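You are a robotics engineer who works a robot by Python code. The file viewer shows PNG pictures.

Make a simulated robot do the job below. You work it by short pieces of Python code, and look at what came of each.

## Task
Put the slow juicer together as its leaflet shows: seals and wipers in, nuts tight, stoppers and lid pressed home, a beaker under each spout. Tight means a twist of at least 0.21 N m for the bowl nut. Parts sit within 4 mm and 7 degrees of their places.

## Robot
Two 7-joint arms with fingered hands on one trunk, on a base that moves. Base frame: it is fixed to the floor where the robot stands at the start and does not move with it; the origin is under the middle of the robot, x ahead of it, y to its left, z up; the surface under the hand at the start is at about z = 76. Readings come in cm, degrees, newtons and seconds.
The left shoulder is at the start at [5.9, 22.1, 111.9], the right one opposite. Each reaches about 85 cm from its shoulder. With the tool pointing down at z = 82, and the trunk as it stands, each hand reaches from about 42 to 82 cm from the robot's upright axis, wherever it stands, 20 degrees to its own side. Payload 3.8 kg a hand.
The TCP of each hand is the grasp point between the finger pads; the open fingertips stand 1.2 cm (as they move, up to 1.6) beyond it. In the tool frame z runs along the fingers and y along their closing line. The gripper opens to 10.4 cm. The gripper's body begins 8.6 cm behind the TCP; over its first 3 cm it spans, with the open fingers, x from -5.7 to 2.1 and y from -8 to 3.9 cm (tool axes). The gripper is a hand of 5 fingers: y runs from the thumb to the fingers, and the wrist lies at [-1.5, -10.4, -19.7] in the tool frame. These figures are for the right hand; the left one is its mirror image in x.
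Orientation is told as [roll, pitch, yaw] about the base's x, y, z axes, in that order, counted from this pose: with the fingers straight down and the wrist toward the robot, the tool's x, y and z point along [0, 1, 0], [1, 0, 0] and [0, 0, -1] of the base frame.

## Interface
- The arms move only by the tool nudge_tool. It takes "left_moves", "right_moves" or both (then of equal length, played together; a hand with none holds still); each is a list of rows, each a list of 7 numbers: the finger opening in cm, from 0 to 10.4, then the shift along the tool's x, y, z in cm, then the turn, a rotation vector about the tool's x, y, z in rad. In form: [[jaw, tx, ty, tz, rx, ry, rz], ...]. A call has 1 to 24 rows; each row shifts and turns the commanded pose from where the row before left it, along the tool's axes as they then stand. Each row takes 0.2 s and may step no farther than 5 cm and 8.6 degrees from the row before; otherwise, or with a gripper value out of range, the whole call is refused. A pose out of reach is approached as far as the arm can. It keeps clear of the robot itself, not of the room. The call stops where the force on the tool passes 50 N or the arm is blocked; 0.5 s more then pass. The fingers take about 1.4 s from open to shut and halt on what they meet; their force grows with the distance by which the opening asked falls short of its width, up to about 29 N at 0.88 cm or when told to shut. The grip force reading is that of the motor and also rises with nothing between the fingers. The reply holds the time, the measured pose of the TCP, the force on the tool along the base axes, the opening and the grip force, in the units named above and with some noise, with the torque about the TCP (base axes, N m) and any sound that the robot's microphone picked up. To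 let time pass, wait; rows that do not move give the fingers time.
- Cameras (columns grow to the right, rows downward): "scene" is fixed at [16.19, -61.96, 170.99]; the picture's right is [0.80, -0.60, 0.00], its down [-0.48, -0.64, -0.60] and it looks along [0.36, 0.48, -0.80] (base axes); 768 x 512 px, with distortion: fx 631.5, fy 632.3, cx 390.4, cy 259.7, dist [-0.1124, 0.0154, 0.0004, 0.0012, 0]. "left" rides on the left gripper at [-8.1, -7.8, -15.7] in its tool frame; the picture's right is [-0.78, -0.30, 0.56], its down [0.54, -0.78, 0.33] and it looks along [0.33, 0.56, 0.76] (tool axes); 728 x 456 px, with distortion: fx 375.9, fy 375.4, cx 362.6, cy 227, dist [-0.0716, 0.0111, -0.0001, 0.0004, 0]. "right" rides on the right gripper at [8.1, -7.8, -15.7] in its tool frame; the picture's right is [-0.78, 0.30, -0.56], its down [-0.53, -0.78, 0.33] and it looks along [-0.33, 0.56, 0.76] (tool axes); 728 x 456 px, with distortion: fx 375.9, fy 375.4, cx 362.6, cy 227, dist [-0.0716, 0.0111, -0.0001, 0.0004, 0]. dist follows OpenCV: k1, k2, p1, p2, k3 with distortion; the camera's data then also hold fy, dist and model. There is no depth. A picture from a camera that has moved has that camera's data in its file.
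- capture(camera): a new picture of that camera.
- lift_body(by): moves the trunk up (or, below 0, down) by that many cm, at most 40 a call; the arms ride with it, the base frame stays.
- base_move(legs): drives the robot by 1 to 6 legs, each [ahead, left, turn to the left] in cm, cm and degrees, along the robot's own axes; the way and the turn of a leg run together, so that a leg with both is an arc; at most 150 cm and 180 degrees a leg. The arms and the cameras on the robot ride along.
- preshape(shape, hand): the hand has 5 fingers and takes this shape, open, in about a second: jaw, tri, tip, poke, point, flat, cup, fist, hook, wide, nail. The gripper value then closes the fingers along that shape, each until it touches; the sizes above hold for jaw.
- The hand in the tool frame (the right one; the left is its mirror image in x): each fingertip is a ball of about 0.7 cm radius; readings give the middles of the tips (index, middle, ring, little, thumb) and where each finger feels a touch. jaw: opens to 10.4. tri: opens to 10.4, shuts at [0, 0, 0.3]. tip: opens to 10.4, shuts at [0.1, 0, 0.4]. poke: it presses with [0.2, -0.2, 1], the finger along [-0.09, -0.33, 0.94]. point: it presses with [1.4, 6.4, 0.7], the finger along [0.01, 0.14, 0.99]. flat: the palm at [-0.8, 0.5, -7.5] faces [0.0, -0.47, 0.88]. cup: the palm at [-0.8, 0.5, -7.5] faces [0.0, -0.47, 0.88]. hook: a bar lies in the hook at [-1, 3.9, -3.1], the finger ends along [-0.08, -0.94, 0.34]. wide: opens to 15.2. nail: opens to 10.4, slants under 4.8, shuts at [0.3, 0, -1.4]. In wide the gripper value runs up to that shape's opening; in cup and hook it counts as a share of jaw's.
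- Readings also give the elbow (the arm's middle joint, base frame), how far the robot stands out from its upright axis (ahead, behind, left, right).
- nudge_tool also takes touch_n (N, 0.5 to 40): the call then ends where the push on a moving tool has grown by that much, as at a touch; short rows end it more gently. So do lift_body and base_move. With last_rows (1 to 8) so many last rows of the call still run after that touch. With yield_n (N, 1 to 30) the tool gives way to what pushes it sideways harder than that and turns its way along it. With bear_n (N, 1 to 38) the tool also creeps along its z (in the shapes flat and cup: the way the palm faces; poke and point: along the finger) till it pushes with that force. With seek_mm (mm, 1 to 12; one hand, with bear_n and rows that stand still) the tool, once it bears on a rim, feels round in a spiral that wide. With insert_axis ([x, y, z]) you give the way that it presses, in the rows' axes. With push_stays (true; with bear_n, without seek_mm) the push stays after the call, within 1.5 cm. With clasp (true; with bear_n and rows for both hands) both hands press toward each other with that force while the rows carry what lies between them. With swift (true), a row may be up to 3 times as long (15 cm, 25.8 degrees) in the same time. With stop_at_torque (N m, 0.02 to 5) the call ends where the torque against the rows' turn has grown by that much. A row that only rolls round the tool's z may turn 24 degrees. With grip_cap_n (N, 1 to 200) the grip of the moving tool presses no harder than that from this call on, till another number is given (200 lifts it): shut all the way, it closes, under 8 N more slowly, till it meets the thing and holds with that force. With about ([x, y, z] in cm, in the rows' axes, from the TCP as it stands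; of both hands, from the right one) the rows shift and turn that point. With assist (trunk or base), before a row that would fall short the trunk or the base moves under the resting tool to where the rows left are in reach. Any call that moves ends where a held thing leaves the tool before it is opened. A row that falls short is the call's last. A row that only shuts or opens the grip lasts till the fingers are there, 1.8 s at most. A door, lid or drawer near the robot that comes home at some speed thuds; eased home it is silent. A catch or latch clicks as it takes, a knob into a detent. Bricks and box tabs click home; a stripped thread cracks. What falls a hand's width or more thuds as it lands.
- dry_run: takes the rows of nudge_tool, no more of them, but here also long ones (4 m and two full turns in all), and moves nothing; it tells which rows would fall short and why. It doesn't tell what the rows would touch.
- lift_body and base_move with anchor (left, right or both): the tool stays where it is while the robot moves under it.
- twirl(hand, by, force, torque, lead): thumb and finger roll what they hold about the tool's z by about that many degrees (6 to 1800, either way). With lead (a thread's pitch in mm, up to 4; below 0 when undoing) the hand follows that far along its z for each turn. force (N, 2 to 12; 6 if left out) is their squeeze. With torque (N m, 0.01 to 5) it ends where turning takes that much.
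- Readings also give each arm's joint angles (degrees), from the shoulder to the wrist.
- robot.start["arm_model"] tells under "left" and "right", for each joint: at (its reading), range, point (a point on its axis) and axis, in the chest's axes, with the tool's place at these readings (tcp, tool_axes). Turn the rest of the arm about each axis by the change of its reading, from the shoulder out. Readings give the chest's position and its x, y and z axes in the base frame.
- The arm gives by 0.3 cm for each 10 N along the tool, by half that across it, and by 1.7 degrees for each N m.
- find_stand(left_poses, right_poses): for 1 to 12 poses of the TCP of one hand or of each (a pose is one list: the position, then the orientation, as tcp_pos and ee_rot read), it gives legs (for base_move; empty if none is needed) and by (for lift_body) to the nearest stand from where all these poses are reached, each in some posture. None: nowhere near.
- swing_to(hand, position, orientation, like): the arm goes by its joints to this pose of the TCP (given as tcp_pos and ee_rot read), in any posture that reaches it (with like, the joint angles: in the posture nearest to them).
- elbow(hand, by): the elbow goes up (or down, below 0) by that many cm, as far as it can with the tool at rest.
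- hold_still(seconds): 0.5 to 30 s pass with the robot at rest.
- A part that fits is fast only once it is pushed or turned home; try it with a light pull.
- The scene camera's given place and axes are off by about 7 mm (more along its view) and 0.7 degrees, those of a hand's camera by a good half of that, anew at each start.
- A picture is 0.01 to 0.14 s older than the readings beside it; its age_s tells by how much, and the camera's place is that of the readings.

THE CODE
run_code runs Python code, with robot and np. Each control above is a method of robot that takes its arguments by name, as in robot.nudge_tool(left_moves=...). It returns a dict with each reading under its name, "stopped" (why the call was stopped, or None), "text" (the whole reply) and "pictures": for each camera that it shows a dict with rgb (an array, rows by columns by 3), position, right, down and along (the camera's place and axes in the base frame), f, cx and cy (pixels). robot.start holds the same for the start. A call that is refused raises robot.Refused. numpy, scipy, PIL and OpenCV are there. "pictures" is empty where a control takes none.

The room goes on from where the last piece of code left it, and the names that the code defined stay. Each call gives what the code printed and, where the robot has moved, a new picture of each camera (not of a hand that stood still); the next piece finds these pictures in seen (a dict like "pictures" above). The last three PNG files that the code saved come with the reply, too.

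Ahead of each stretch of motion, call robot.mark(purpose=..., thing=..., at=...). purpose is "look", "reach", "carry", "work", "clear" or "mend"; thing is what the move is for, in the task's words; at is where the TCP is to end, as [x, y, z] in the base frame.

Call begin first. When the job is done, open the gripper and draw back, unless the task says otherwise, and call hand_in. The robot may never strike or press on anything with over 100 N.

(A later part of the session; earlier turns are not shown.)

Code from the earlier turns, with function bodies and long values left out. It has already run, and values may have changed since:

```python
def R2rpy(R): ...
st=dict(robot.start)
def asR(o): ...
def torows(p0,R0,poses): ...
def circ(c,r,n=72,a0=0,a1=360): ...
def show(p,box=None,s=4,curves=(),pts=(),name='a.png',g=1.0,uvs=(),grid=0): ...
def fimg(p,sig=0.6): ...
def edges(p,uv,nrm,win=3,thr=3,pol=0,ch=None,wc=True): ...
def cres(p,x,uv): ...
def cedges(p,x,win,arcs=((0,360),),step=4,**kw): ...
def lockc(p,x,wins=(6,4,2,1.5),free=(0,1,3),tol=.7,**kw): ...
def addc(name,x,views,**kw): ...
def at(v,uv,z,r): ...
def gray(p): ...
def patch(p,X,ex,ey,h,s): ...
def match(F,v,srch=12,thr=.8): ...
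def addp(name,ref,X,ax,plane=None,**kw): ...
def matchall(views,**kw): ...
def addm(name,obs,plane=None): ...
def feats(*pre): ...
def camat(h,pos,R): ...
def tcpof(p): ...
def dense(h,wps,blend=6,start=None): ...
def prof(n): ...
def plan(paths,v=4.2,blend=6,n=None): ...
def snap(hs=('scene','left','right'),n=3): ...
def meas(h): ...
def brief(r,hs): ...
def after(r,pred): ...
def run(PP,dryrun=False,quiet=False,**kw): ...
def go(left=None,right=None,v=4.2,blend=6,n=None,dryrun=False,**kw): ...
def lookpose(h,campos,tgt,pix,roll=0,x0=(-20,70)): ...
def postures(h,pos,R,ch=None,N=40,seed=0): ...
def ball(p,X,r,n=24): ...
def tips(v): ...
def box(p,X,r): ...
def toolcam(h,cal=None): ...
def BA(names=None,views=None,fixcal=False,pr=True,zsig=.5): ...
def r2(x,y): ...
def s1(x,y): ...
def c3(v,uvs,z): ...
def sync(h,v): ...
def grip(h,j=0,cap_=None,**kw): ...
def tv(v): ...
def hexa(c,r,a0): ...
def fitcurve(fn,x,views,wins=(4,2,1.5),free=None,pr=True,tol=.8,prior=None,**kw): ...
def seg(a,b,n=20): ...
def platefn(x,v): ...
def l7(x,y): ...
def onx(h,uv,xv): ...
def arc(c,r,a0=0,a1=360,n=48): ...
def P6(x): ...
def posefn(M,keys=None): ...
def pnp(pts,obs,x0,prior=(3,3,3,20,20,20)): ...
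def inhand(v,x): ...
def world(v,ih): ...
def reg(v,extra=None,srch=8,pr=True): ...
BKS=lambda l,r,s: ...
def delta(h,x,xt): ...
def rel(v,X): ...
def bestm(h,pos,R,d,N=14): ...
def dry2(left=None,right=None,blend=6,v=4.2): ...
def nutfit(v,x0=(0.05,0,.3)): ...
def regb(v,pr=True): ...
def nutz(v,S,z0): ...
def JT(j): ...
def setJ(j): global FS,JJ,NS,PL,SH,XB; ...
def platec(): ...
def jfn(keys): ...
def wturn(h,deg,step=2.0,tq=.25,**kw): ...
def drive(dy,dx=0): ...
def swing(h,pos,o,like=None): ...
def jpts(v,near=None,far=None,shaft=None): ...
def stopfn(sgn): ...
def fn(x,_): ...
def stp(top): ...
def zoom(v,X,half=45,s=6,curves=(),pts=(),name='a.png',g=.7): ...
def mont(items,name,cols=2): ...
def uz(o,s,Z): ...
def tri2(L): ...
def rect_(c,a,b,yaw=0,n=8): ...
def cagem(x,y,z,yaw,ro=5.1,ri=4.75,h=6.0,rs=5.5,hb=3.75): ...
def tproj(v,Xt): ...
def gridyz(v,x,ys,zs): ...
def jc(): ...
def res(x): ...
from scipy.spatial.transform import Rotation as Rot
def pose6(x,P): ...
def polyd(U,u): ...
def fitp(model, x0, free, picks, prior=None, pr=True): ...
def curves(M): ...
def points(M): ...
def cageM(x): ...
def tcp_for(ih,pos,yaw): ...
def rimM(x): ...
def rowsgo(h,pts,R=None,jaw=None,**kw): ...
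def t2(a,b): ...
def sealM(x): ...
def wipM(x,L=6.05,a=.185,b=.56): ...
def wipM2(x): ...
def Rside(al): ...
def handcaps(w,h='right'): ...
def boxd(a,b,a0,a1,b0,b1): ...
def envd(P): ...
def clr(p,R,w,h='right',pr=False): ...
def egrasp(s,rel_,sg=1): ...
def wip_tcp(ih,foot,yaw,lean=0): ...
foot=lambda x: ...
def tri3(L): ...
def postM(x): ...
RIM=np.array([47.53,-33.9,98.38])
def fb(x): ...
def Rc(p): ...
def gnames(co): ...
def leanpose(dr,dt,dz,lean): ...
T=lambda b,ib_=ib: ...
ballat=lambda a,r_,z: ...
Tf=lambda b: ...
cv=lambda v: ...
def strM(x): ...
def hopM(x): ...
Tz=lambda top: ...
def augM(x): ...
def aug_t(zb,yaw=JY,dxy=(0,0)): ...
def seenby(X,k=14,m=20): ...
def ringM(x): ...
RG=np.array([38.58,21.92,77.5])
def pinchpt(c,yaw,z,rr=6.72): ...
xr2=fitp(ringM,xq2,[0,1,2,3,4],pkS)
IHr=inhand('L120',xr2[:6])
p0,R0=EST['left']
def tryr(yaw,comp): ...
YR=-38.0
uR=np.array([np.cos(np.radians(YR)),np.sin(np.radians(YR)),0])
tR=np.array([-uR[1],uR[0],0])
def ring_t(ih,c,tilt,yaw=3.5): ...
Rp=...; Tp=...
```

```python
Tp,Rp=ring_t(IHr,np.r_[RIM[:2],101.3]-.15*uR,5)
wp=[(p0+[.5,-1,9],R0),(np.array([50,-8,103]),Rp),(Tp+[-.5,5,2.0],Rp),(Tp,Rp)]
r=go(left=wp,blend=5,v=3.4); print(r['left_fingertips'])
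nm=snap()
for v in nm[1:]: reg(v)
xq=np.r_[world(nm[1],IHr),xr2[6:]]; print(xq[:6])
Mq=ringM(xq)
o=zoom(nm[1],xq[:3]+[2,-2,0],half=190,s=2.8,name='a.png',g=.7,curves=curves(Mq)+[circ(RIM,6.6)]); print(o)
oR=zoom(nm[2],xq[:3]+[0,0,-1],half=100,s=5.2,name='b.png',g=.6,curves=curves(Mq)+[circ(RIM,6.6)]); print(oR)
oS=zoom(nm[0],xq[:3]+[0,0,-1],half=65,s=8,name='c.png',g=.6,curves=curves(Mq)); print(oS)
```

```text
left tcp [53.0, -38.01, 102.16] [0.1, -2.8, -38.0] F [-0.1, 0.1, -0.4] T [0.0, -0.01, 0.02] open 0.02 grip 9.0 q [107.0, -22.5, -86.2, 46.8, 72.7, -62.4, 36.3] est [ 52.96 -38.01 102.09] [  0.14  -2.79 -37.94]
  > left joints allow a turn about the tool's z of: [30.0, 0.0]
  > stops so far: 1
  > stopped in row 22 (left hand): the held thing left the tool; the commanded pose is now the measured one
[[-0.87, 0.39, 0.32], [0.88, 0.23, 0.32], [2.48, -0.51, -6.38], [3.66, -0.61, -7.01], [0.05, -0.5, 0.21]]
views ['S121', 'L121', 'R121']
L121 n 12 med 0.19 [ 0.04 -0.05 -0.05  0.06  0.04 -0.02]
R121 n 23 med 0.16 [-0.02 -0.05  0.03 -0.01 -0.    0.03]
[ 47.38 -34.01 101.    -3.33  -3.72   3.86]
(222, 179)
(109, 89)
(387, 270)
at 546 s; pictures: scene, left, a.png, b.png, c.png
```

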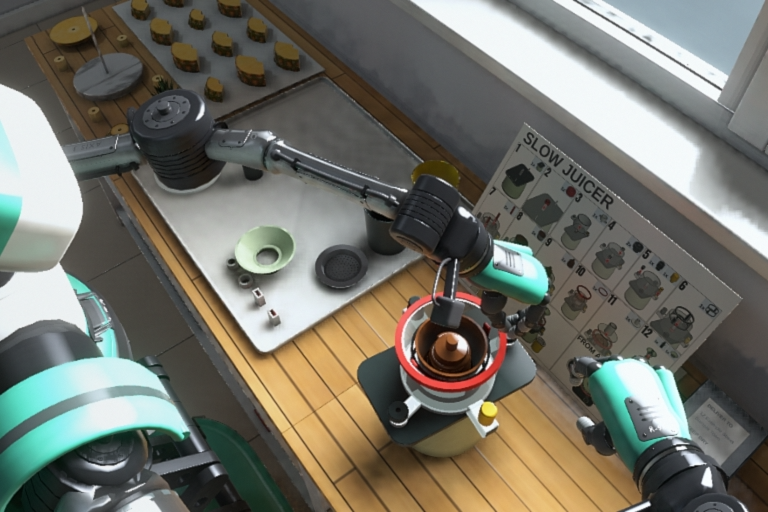

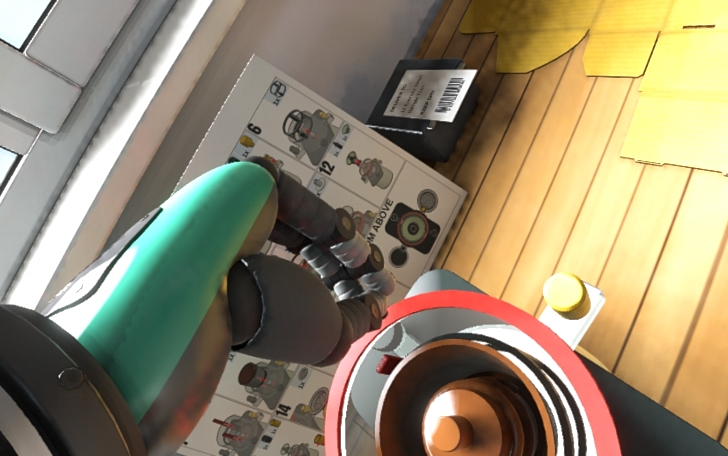

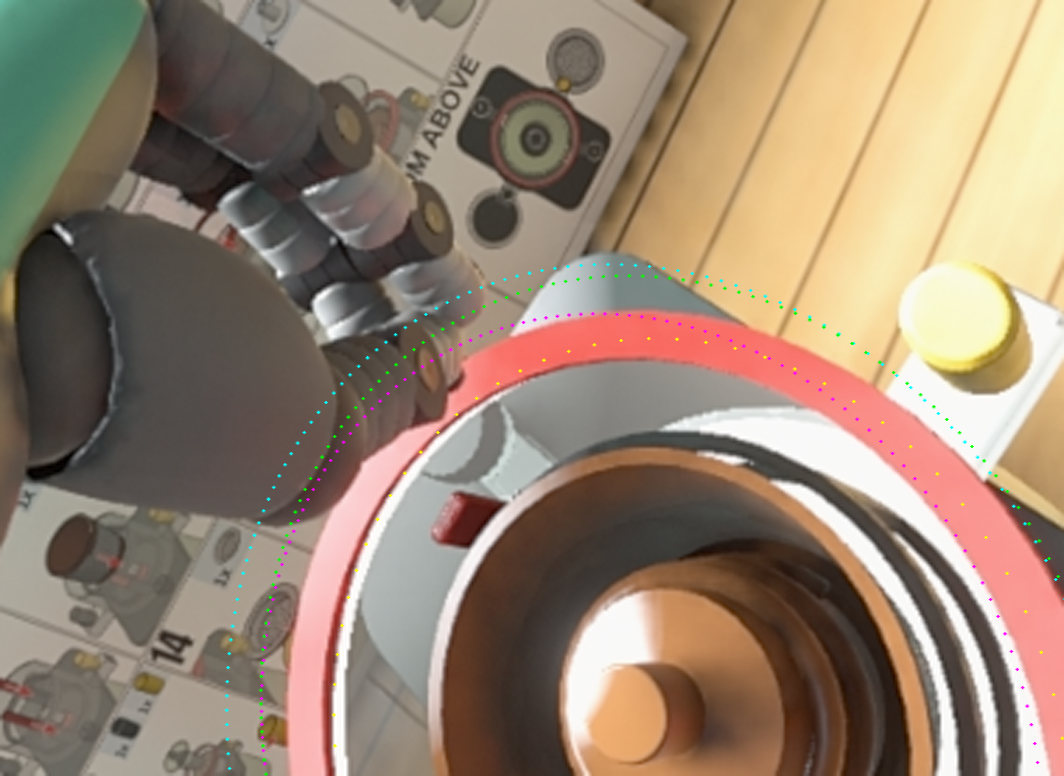

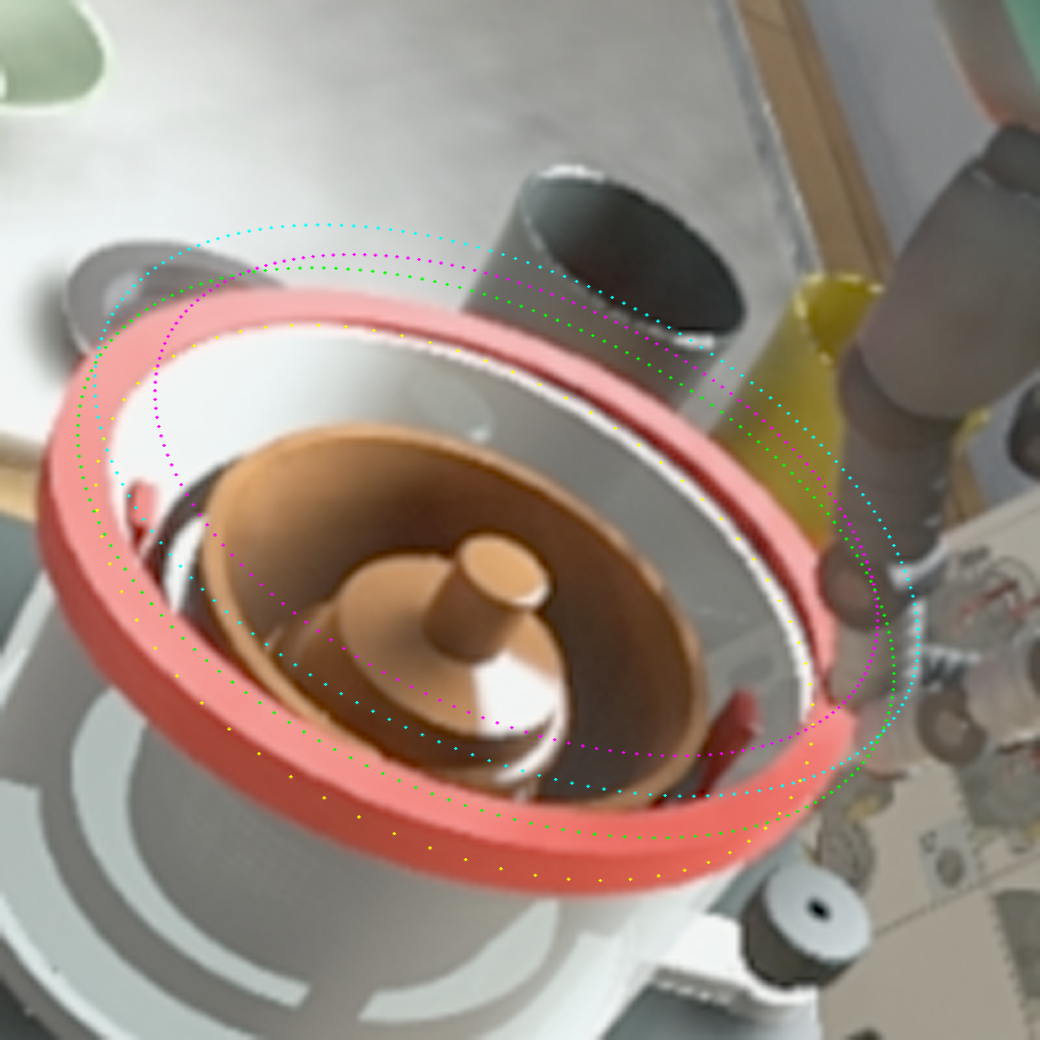

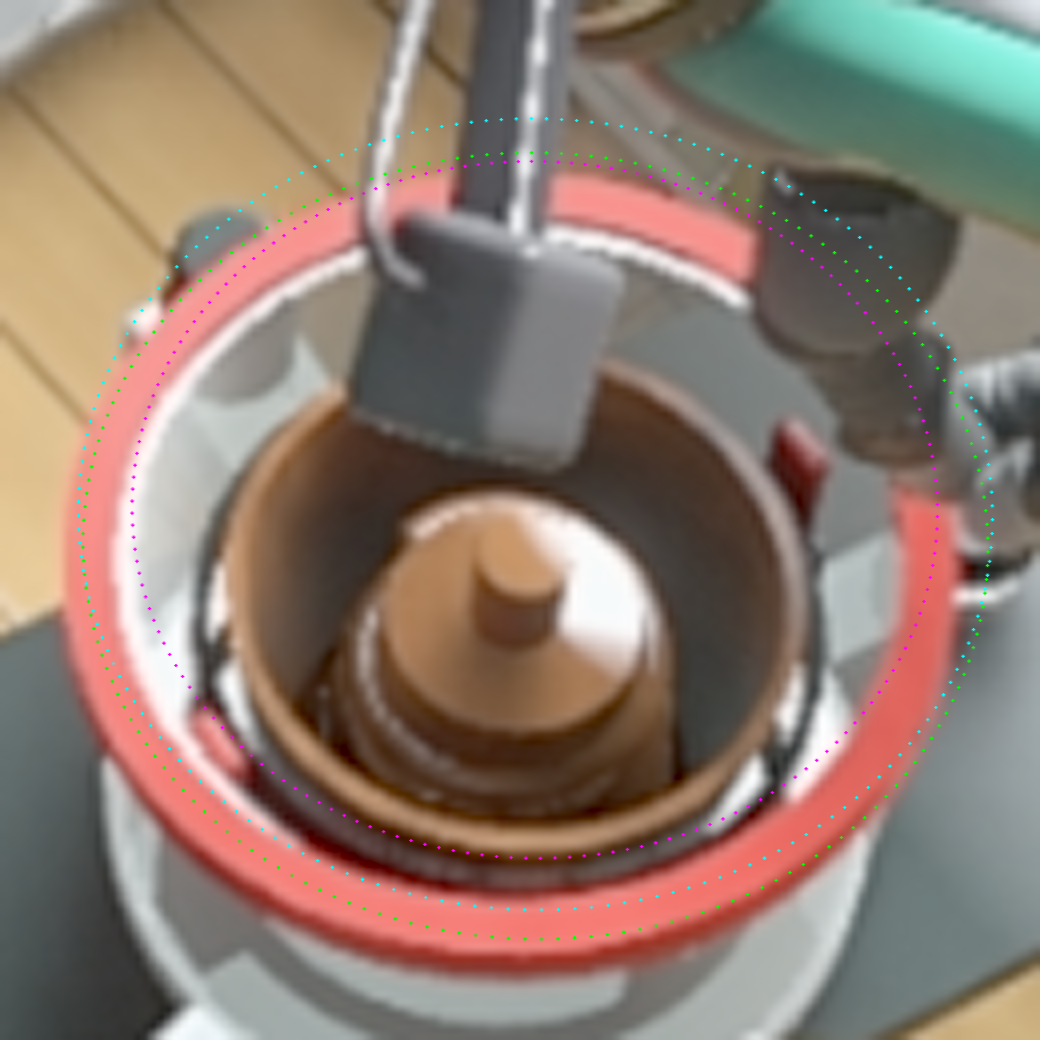

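```python
pkT=[('L121',o,2.8,dict(to=[(470,358),(540,325),(620,312),(720,320),(830,355),(930,430),(1020,530),(360,465),(310,560),(288,680),(293,760)],ti=[(500,392),(570,366),(640,358),(740,375),(850,430),(940,530),(995,650),(1018,760),(400,470),(345,570),(323,680)])),
     ('R121',oR,5.2,dict(to=[(52,440),(90,355),(180,302),(300,288),(450,310),(600,365),(720,445),(800,530),(853,730),(100,600),(220,730),(380,815),(560,853),(720,835)],ti=[(108,460),(150,370),(240,328),(350,322),(500,348),(650,425),(760,525),(810,610),(150,580),(260,690),(400,772),(560,812),(700,800),(790,745)],bo=[(37,520),(80,650),(180,750),(350,845),(560,898),(700,880)])),
     ('S121',oS,8,dict(to=[(63,560),(100,400),(200,275),(350,195),(580,172),(720,220),(958,560)],ti=[(113,570),(150,420),(240,305),(600,222),(720,270),(903,570),(850,730),(720,850),(540,897),(350,855),(190,735)],bo=[(520,976),(330,930),(700,940)]))]
xr3=fitp(ringM,np.r_[47.4,-33.9,99,0,0,0,7.15,6.3,1.0],[0,1,2,3,4,6,7,8],pkT)
Mq=ringM(xr3); n_=Rot.from_euler('xyz',xr3[3:6],degrees=True).as_matrix()[:,2]
print('normal',n_,'tilt',np.degrees(np.arccos(n_[2])),'high side dir',np.degrees(np.arctan2(-n_[1],-n_[0])),'top z range',Mq['to'][:,2].min(),Mq['to'][:,2].max(),'bottom',Mq['bo'][:,2].min(),Mq['bo'][:,2].max(), 'bottom centre',pose6(xr3,[0,0,-xr3[8]]))
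zoom('L121',xq[:3]+[2,-2,0],half=190,s=2.8,name='a.png',g=.7,curves=curves(Mq)+[circ(RIM,6.27)])
zoom('R121',xq[:3]+[0,0,-1],half=100,s=5.2,name='b.png',g=.6,curves=curves(Mq)+[circ(RIM,6.27)])
```

```text
fit [ 47.34 -33.69  99.07  -2.28  -3.87   0.     7.15   6.25   1.  ] rms 1.24 max 7.54
normal [-0.07  0.04  1.  ] tilt 4.49019647305274 high side dir -30.468779798349377 top z range 98.51488855840746 99.63461821448882 bottom 97.51715386184664 98.636883517928 bottom centre [ 47.41 -33.73  98.08]
at 546 s; pictures: a.png, b.png
```

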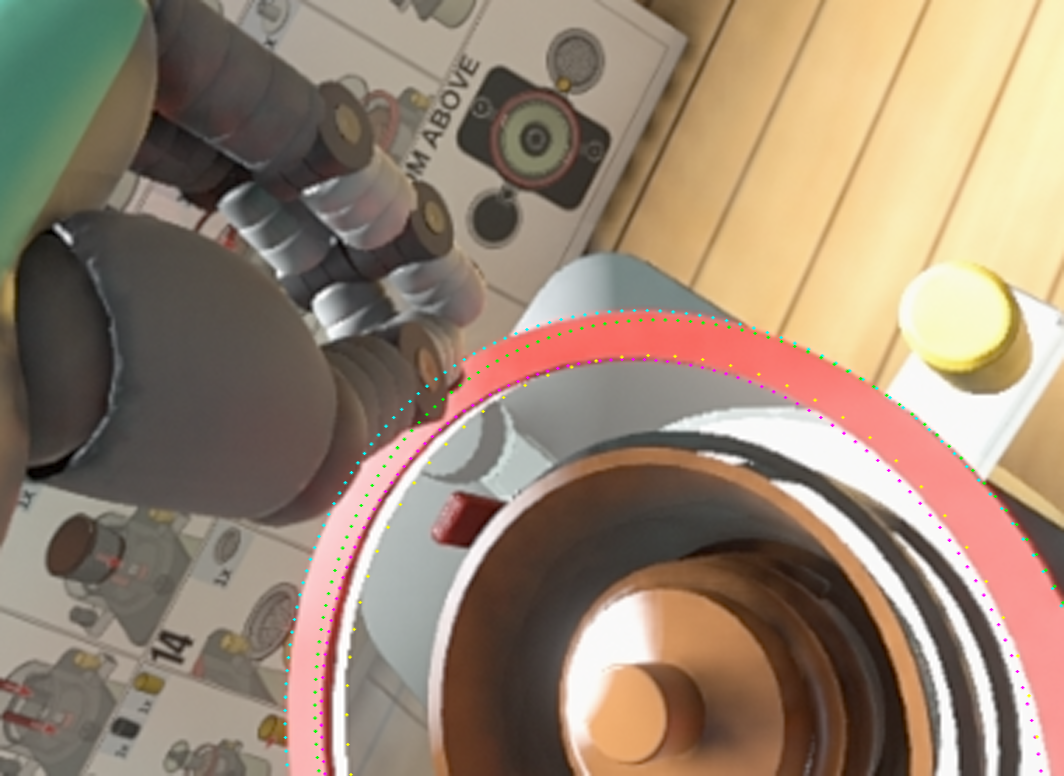

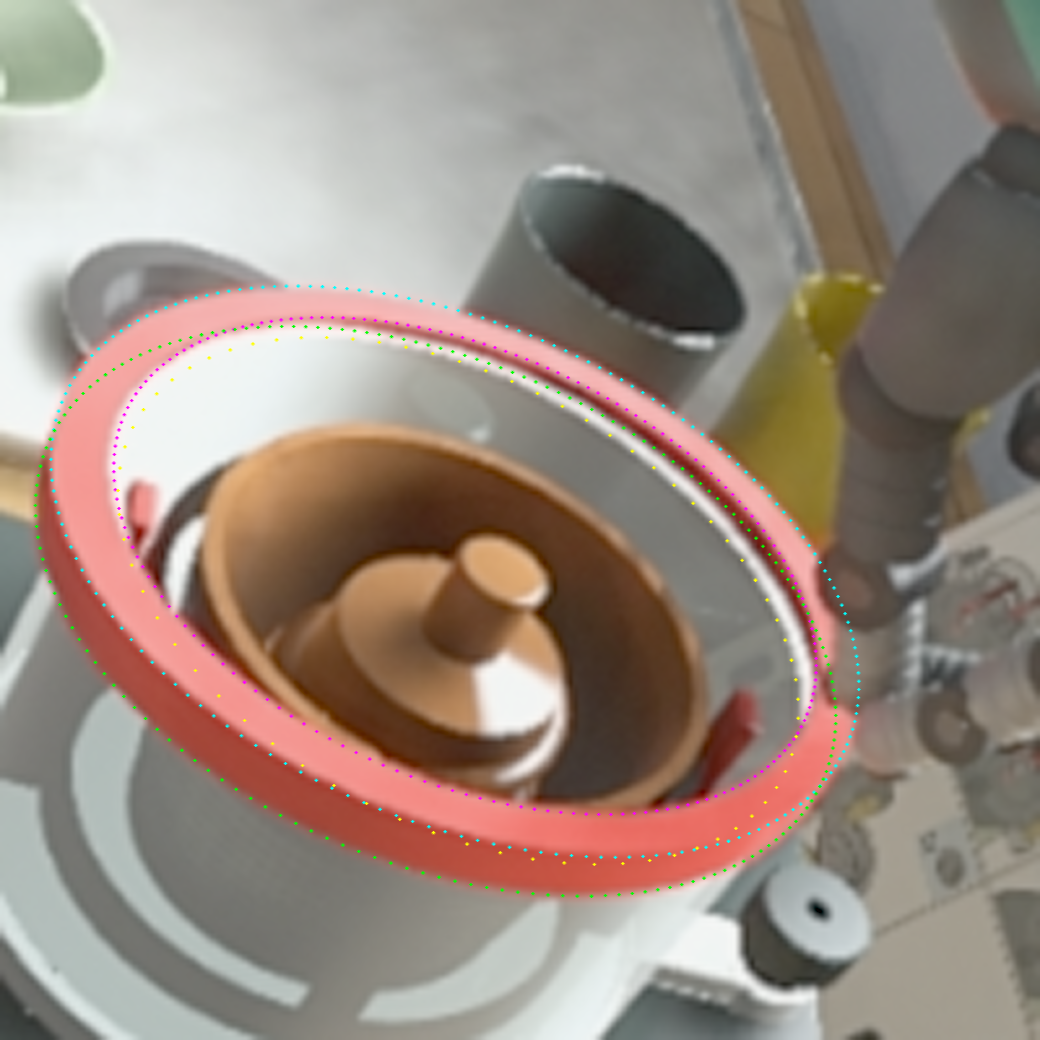

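```python
a_=np.radians(-42); uq=np.array([np.cos(a_),np.sin(a_),0]); Rq=asR((0,-2,-42))
Pq=lambda r0,z: np.r_[RIM[:2],0]+uq*r0+[0,0,z]
robot.mark(purpose='mend',thing='big ring seal',at=Pq(4.5,99.8).round(1).tolist())
r=go(left=[(Pq(3.8,101.8),Rq,.6),(Pq(3.5,99.85),Rq,.6)],blend=1.2); print(r['left_fingertips'])
r=rowsgo('left',[(Pq(r0,99.82),Rq,.6) for r0 in (3.75,3.95,4.1,4.25,4.4,4.55,4.65)],touch_n=2)
nm=snap()
for v in nm[1:]: reg(v)
xq=np.r_[RIM[:2],98.63,0,0,0,7.15,6.25,1.0]; Mq=ringM(xq)
o=zoom(nm[1],xq[:3]+[0,0,0],half=190,s=2.8,name='a.png',g=.7,curves=curves(Mq)); print(o)
oR=zoom(nm[2],xq[:3]+[0,0,0],half=100,s=5.2,name='b.png',g=.6,curves=curves(Mq)); print(oR)
```

```text
left tcp [50.05, -36.38, 99.93] [0.3, -2.0, -42.0] F [-1.2, -0.1, 0.6] T [0.0, -0.02, 0.0] open 0.64 grip 0.1 q [104.8, -14.6, -87.4, 62.3, 70.5, -62.5, 40.3] est [ 50.12 -36.29  99.87] [  0.11  -2.03 -41.99]
  > left joints allow a turn about the tool's z of: [50.0, -30.0]
  > stops so far: 1
[[-0.89, 0.9, 0.38], [0.87, 1.08, 0.35], [2.54, -0.63, -5.54], [3.63, -0.77, -6.2], [0.01, -1.0, 0.24]]
left tcp [50.38, -36.45, 99.86] [-0.1, -2.0, -42.0] F [-1.1, 2.4, 1.0] T [-0.01, -0.02, 0.05] open 0.65 grip 0.1 q [104.4, -15.2, -87.0, 60.9, 70.7, -62.2, 39.5] est [ 50.41 -36.46  99.84] [ -0.12  -2.02 -41.93]
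  > left_touch: [-, [0.93, 2.13, 0.25], -, -, -]
  > left joints allow a turn about the tool's z of: [50.0, -20.0]
  > stops so far: 1
  > stopped in row 4 (left hand): the force on the tool changed by as much as was asked; the commanded pose now lies on the row's line, as far along as the tool got
views ['S122', 'L122', 'R122']
L122 n 12 med 0.12 [ 0.08 -0.05 -0.05  0.05  0.07 -0.03]
R122 n 27 med 0.11 [-0.   -0.01  0.05 -0.03 -0.01  0.06]
(212, 181)
(104, 99)
at 548 s; pictures: scene, left, a.png, b.png
```

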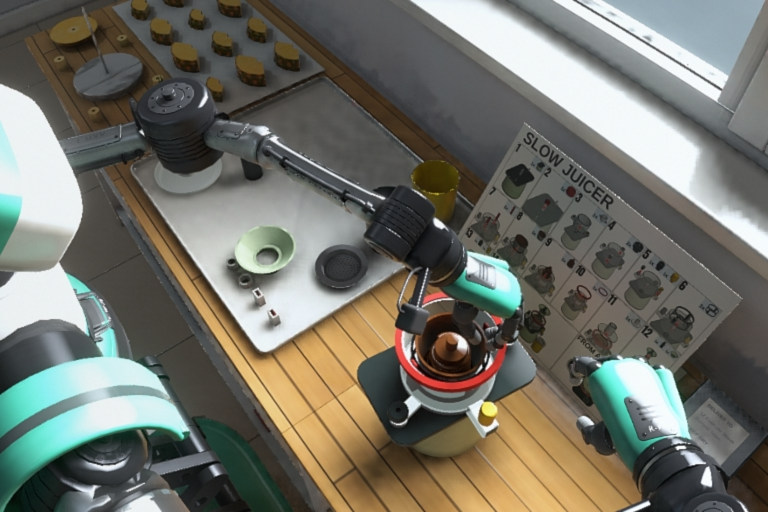

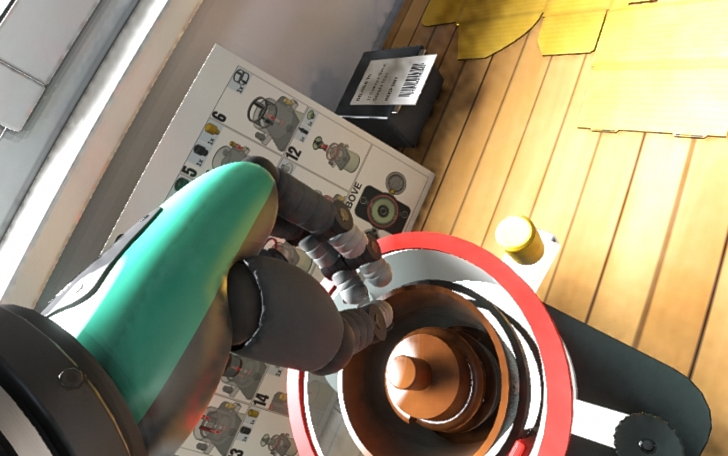

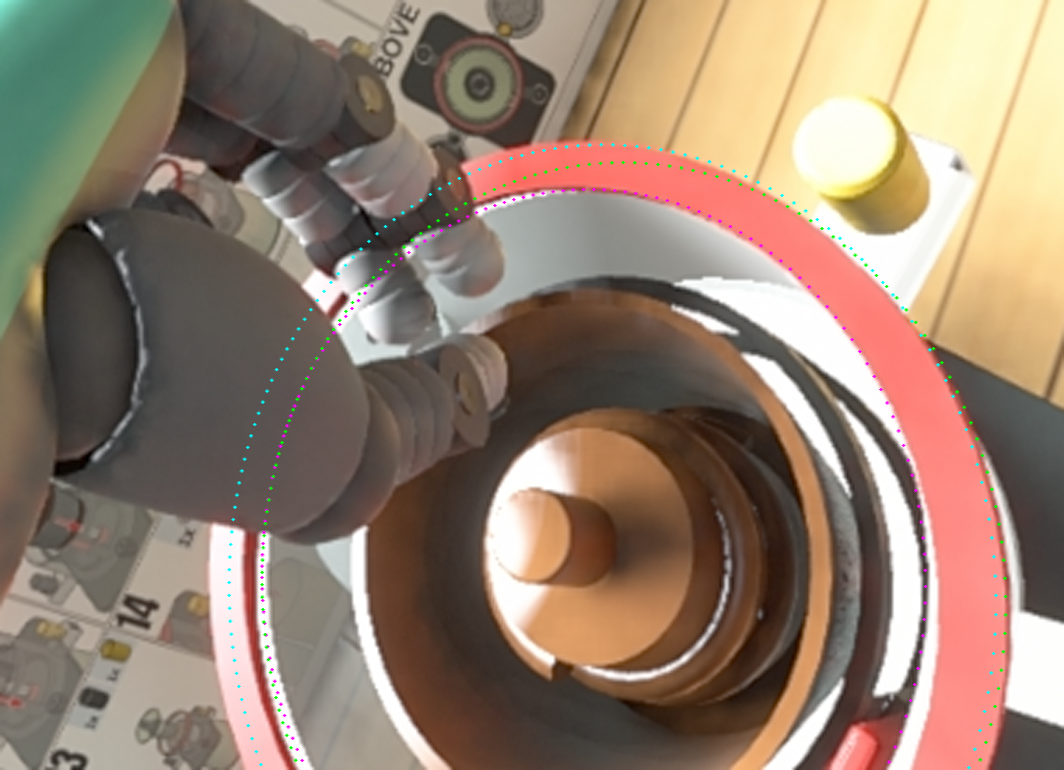

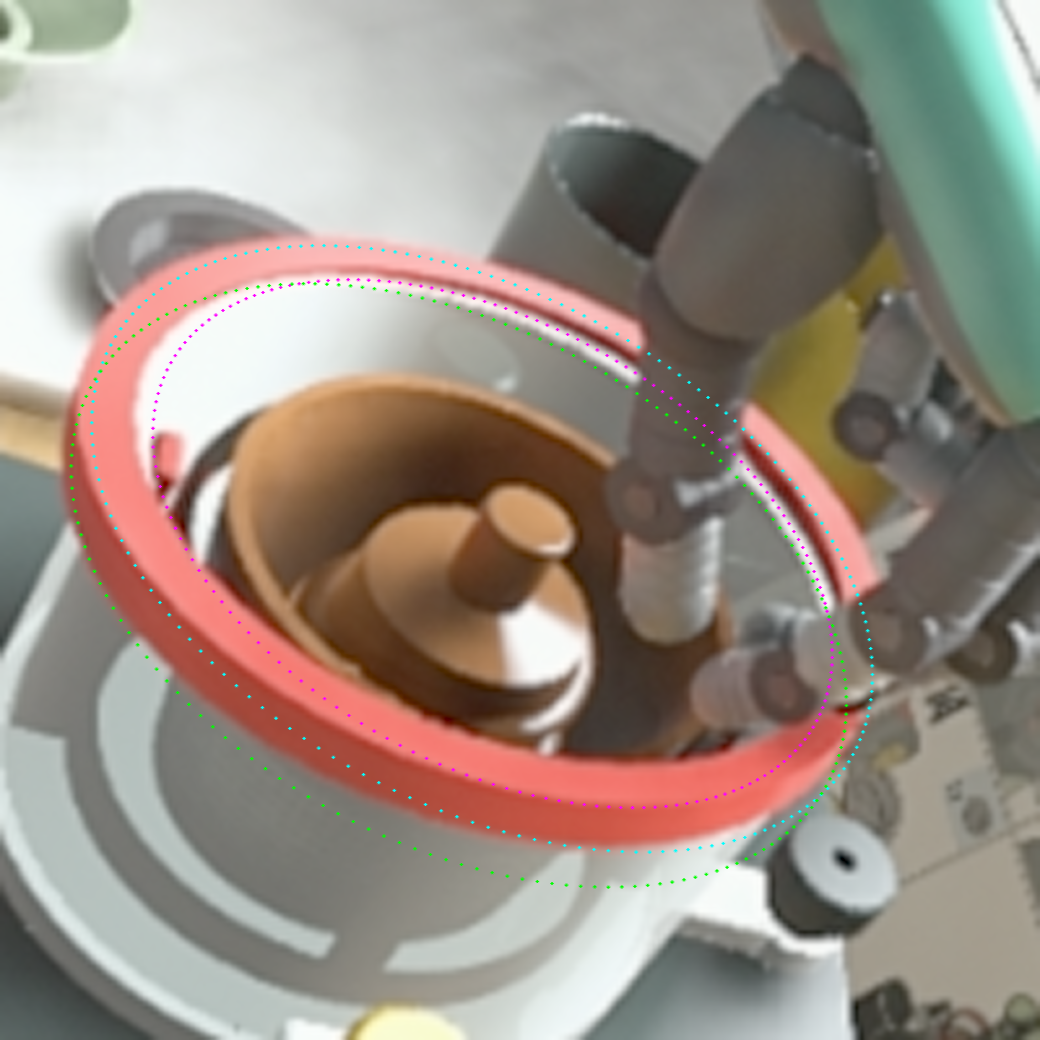

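```python
Mq=ringM(xr3)
cvs=[circ(RIM,6.27,n=145),circ(RIM,6.6,n=145),Mq['ti']]
o1=zoom('R122',RIM+[-2.5,5,0],half=62,s=8.5,name='a.png',g=1.6,curves=cvs)
o2=zoom('L122',RIM+[4,4,0],half=80,s=6.5,name='b.png',g=1.3,curves=cvs)
o3=zoom('S121',RIM+[0,0,0],half=62,s=8.5,name='c.png',g=1.6,curves=cvs)
print(o1,o2,o3)
```

```text
(111, 96) (237, 326) (389, 278)
at 548 s; pictures: a.png, b.png, c.png
```

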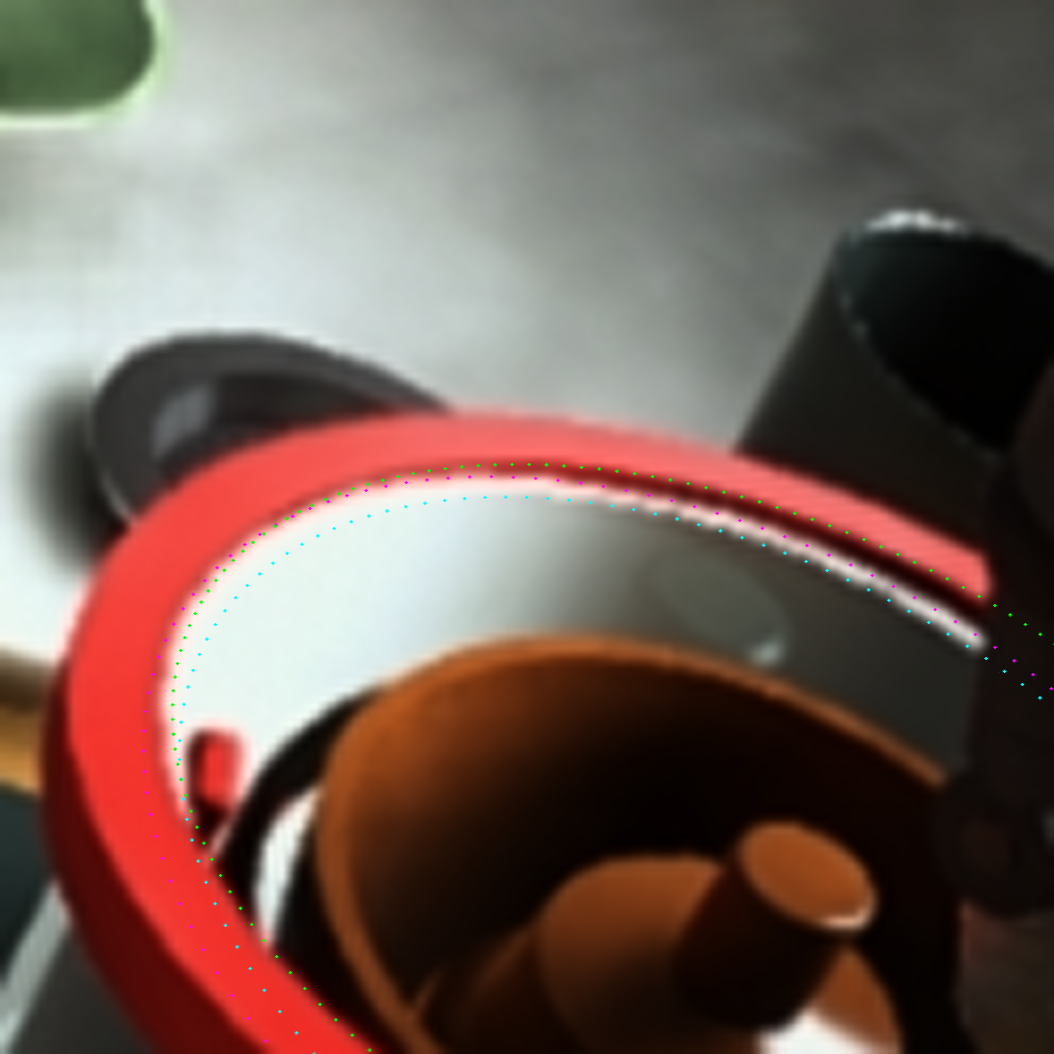

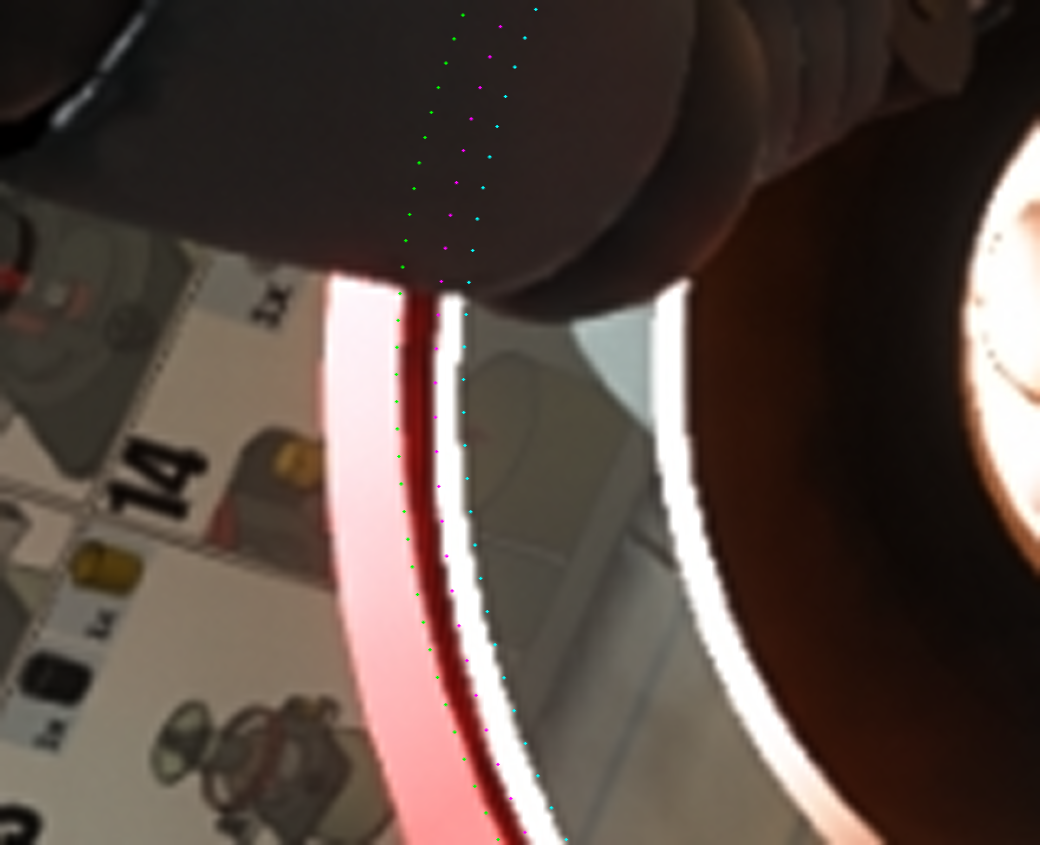

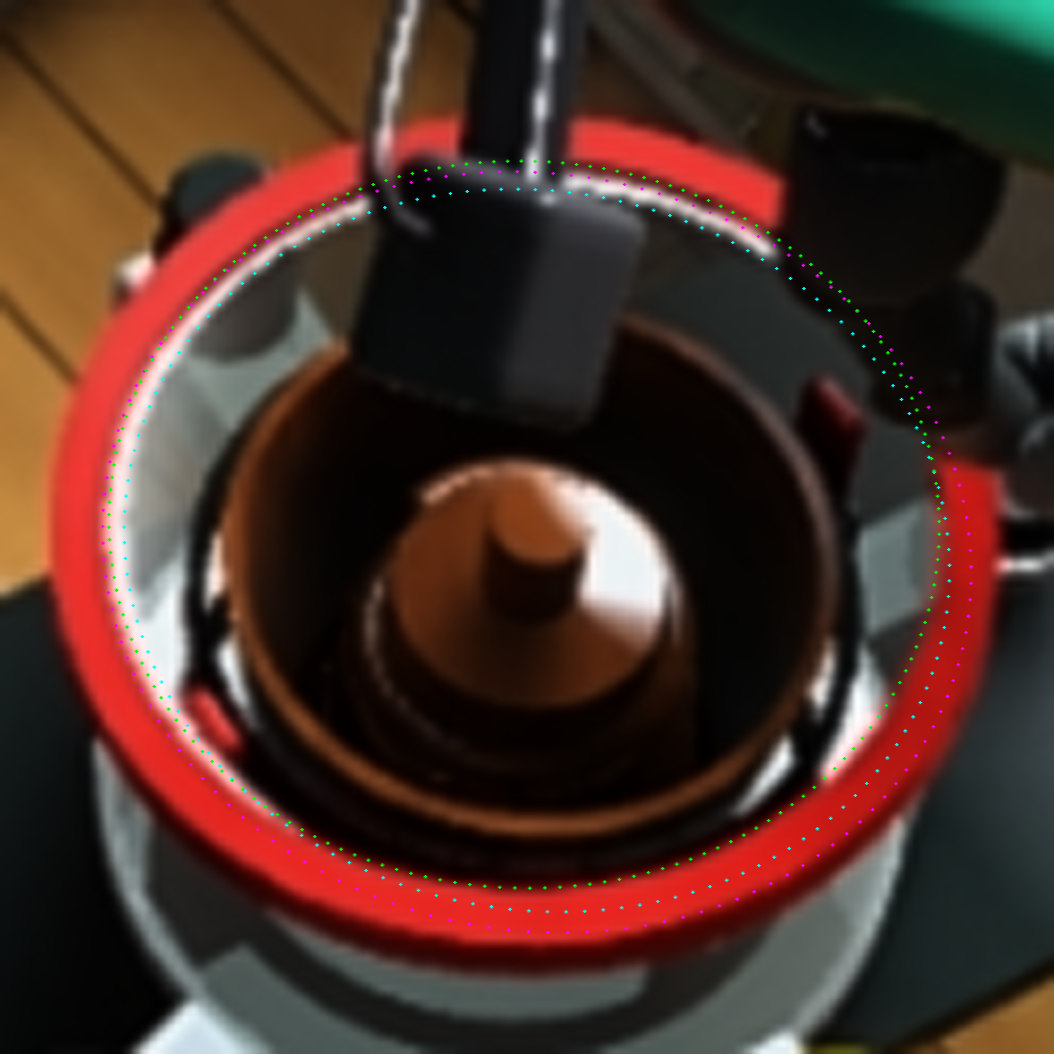

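```python
r=rowsgo('left',[(Pq(3.7,100.2),Rq,.6),(Pq(3.9,101.0),Rq,.6),(Pq(4.5,101.2),Rq,.6),(Pq(4.8,101.0),Rq,.6)])
r=rowsgo('left',[(Pq(4.8,z),Rq,.6) for z in (100.8,100.65,100.5,100.4,100.3,100.2,100.1,100.0,99.9)],touch_n=1.5)
nm=snap(('left','right'))
for v in nm: reg(v)
xq=np.r_[RIM[:2],98.63,0,0,0,7.15,6.25,1.0]; Mq=ringM(xq)
oR=zoom(nm[1],xq[:3]+[0,0,0],half=100,s=5.2,name='b.png',g=.8,curves=curves(Mq)); print(oR)
```

```text
left tcp [50.84, -36.9, 101.15] [-0.2, -1.9, -42.0] F [-4.3, 3.1, -0.3] T [0.0, 0.05, 0.05] open 0.61 grip 0.0 q [105.1, -17.3, -85.6, 56.5, 72.0, -63.0, 36.7] est [ 51.02 -37.04 101.04] [ -0.08  -1.96 -41.98]
  > left_touch: [[-0.6, 1.26, 0.81], [1.18, 1.25, 0.8], -, -, -]
  > left joints allow a turn about the tool's z of: [40.0, -20.0]
  > stops so far: 1
left tcp [51.1, -37.18, 100.55] [0.2, -2.0, -42.0] F [-0.7, 0.6, -1.3] T [0.0, -0.06, 0.01] open 0.6 grip 0.0 q [104.8, -17.8, -85.9, 55.9, 71.4, -62.7, 36.5] est [ 51.08 -37.16 100.59] [  0.25  -1.98 -41.97]
  > left joints allow a turn about the tool's z of: [40.0, -20.0]
  > stops so far: 1
  > stopped in row 4 (left hand): the force on the tool changed by as much as was asked; the commanded pose now lies on the row's line, as far along as the tool got
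views ['L123', 'R123']
L123 n 10 med 0.12 [ 0.03 -0.02  0.1   0.06  0.06 -0.05]
R123 n 24 med 0.19 [-0.03 -0.05  0.04  0.03 -0.03  0.02]
(104, 99)
at 551 s; pictures: scene, left, b.png
```

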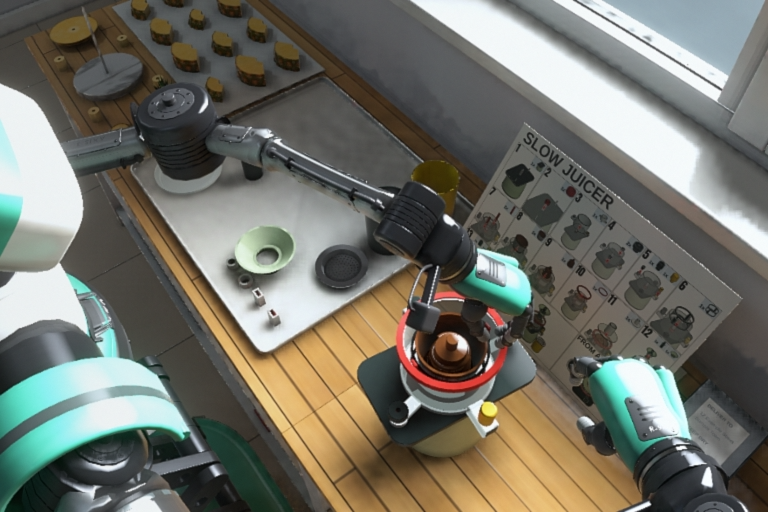

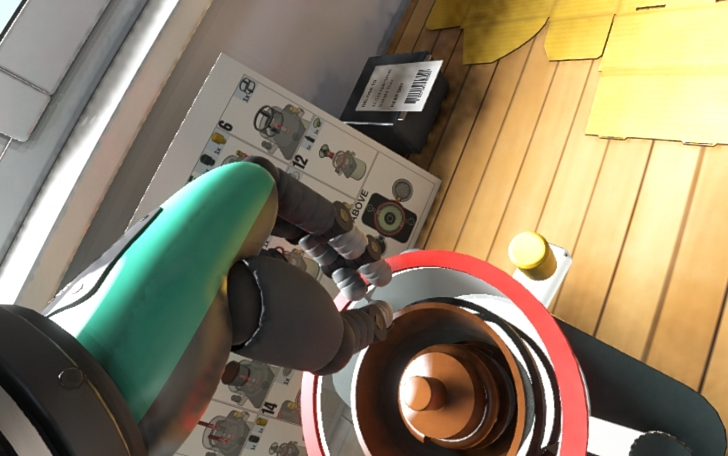

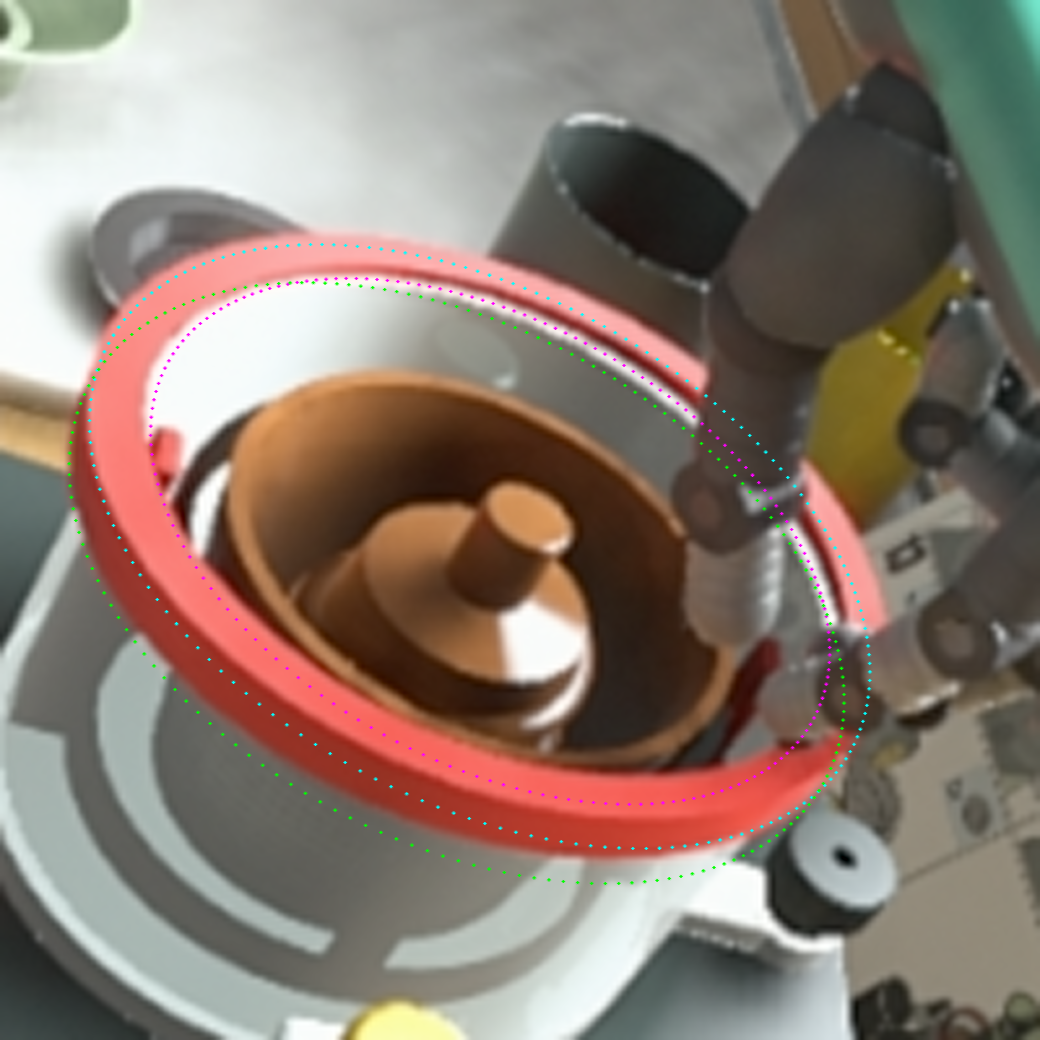

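```python
nmS=snap(('scene',))
o=zoom('L123',RIM+[0,0,0],half=190,s=2.8,name='a.png',g=.9)
oS=zoom(nmS[0],RIM,half=62,s=8.5,name='c.png',g=1.0,curves=[circ(RIM,6.27,n=145)])
oR=zoom('R123',xq[:3],half=100,s=5.2,name='b.png',g=1.0); print(o,oR,oS)
```

```text
views ['S124']
(230, 201) (104, 99) (389, 278)
at 551 s; pictures: a.png, c.png, b.png
```

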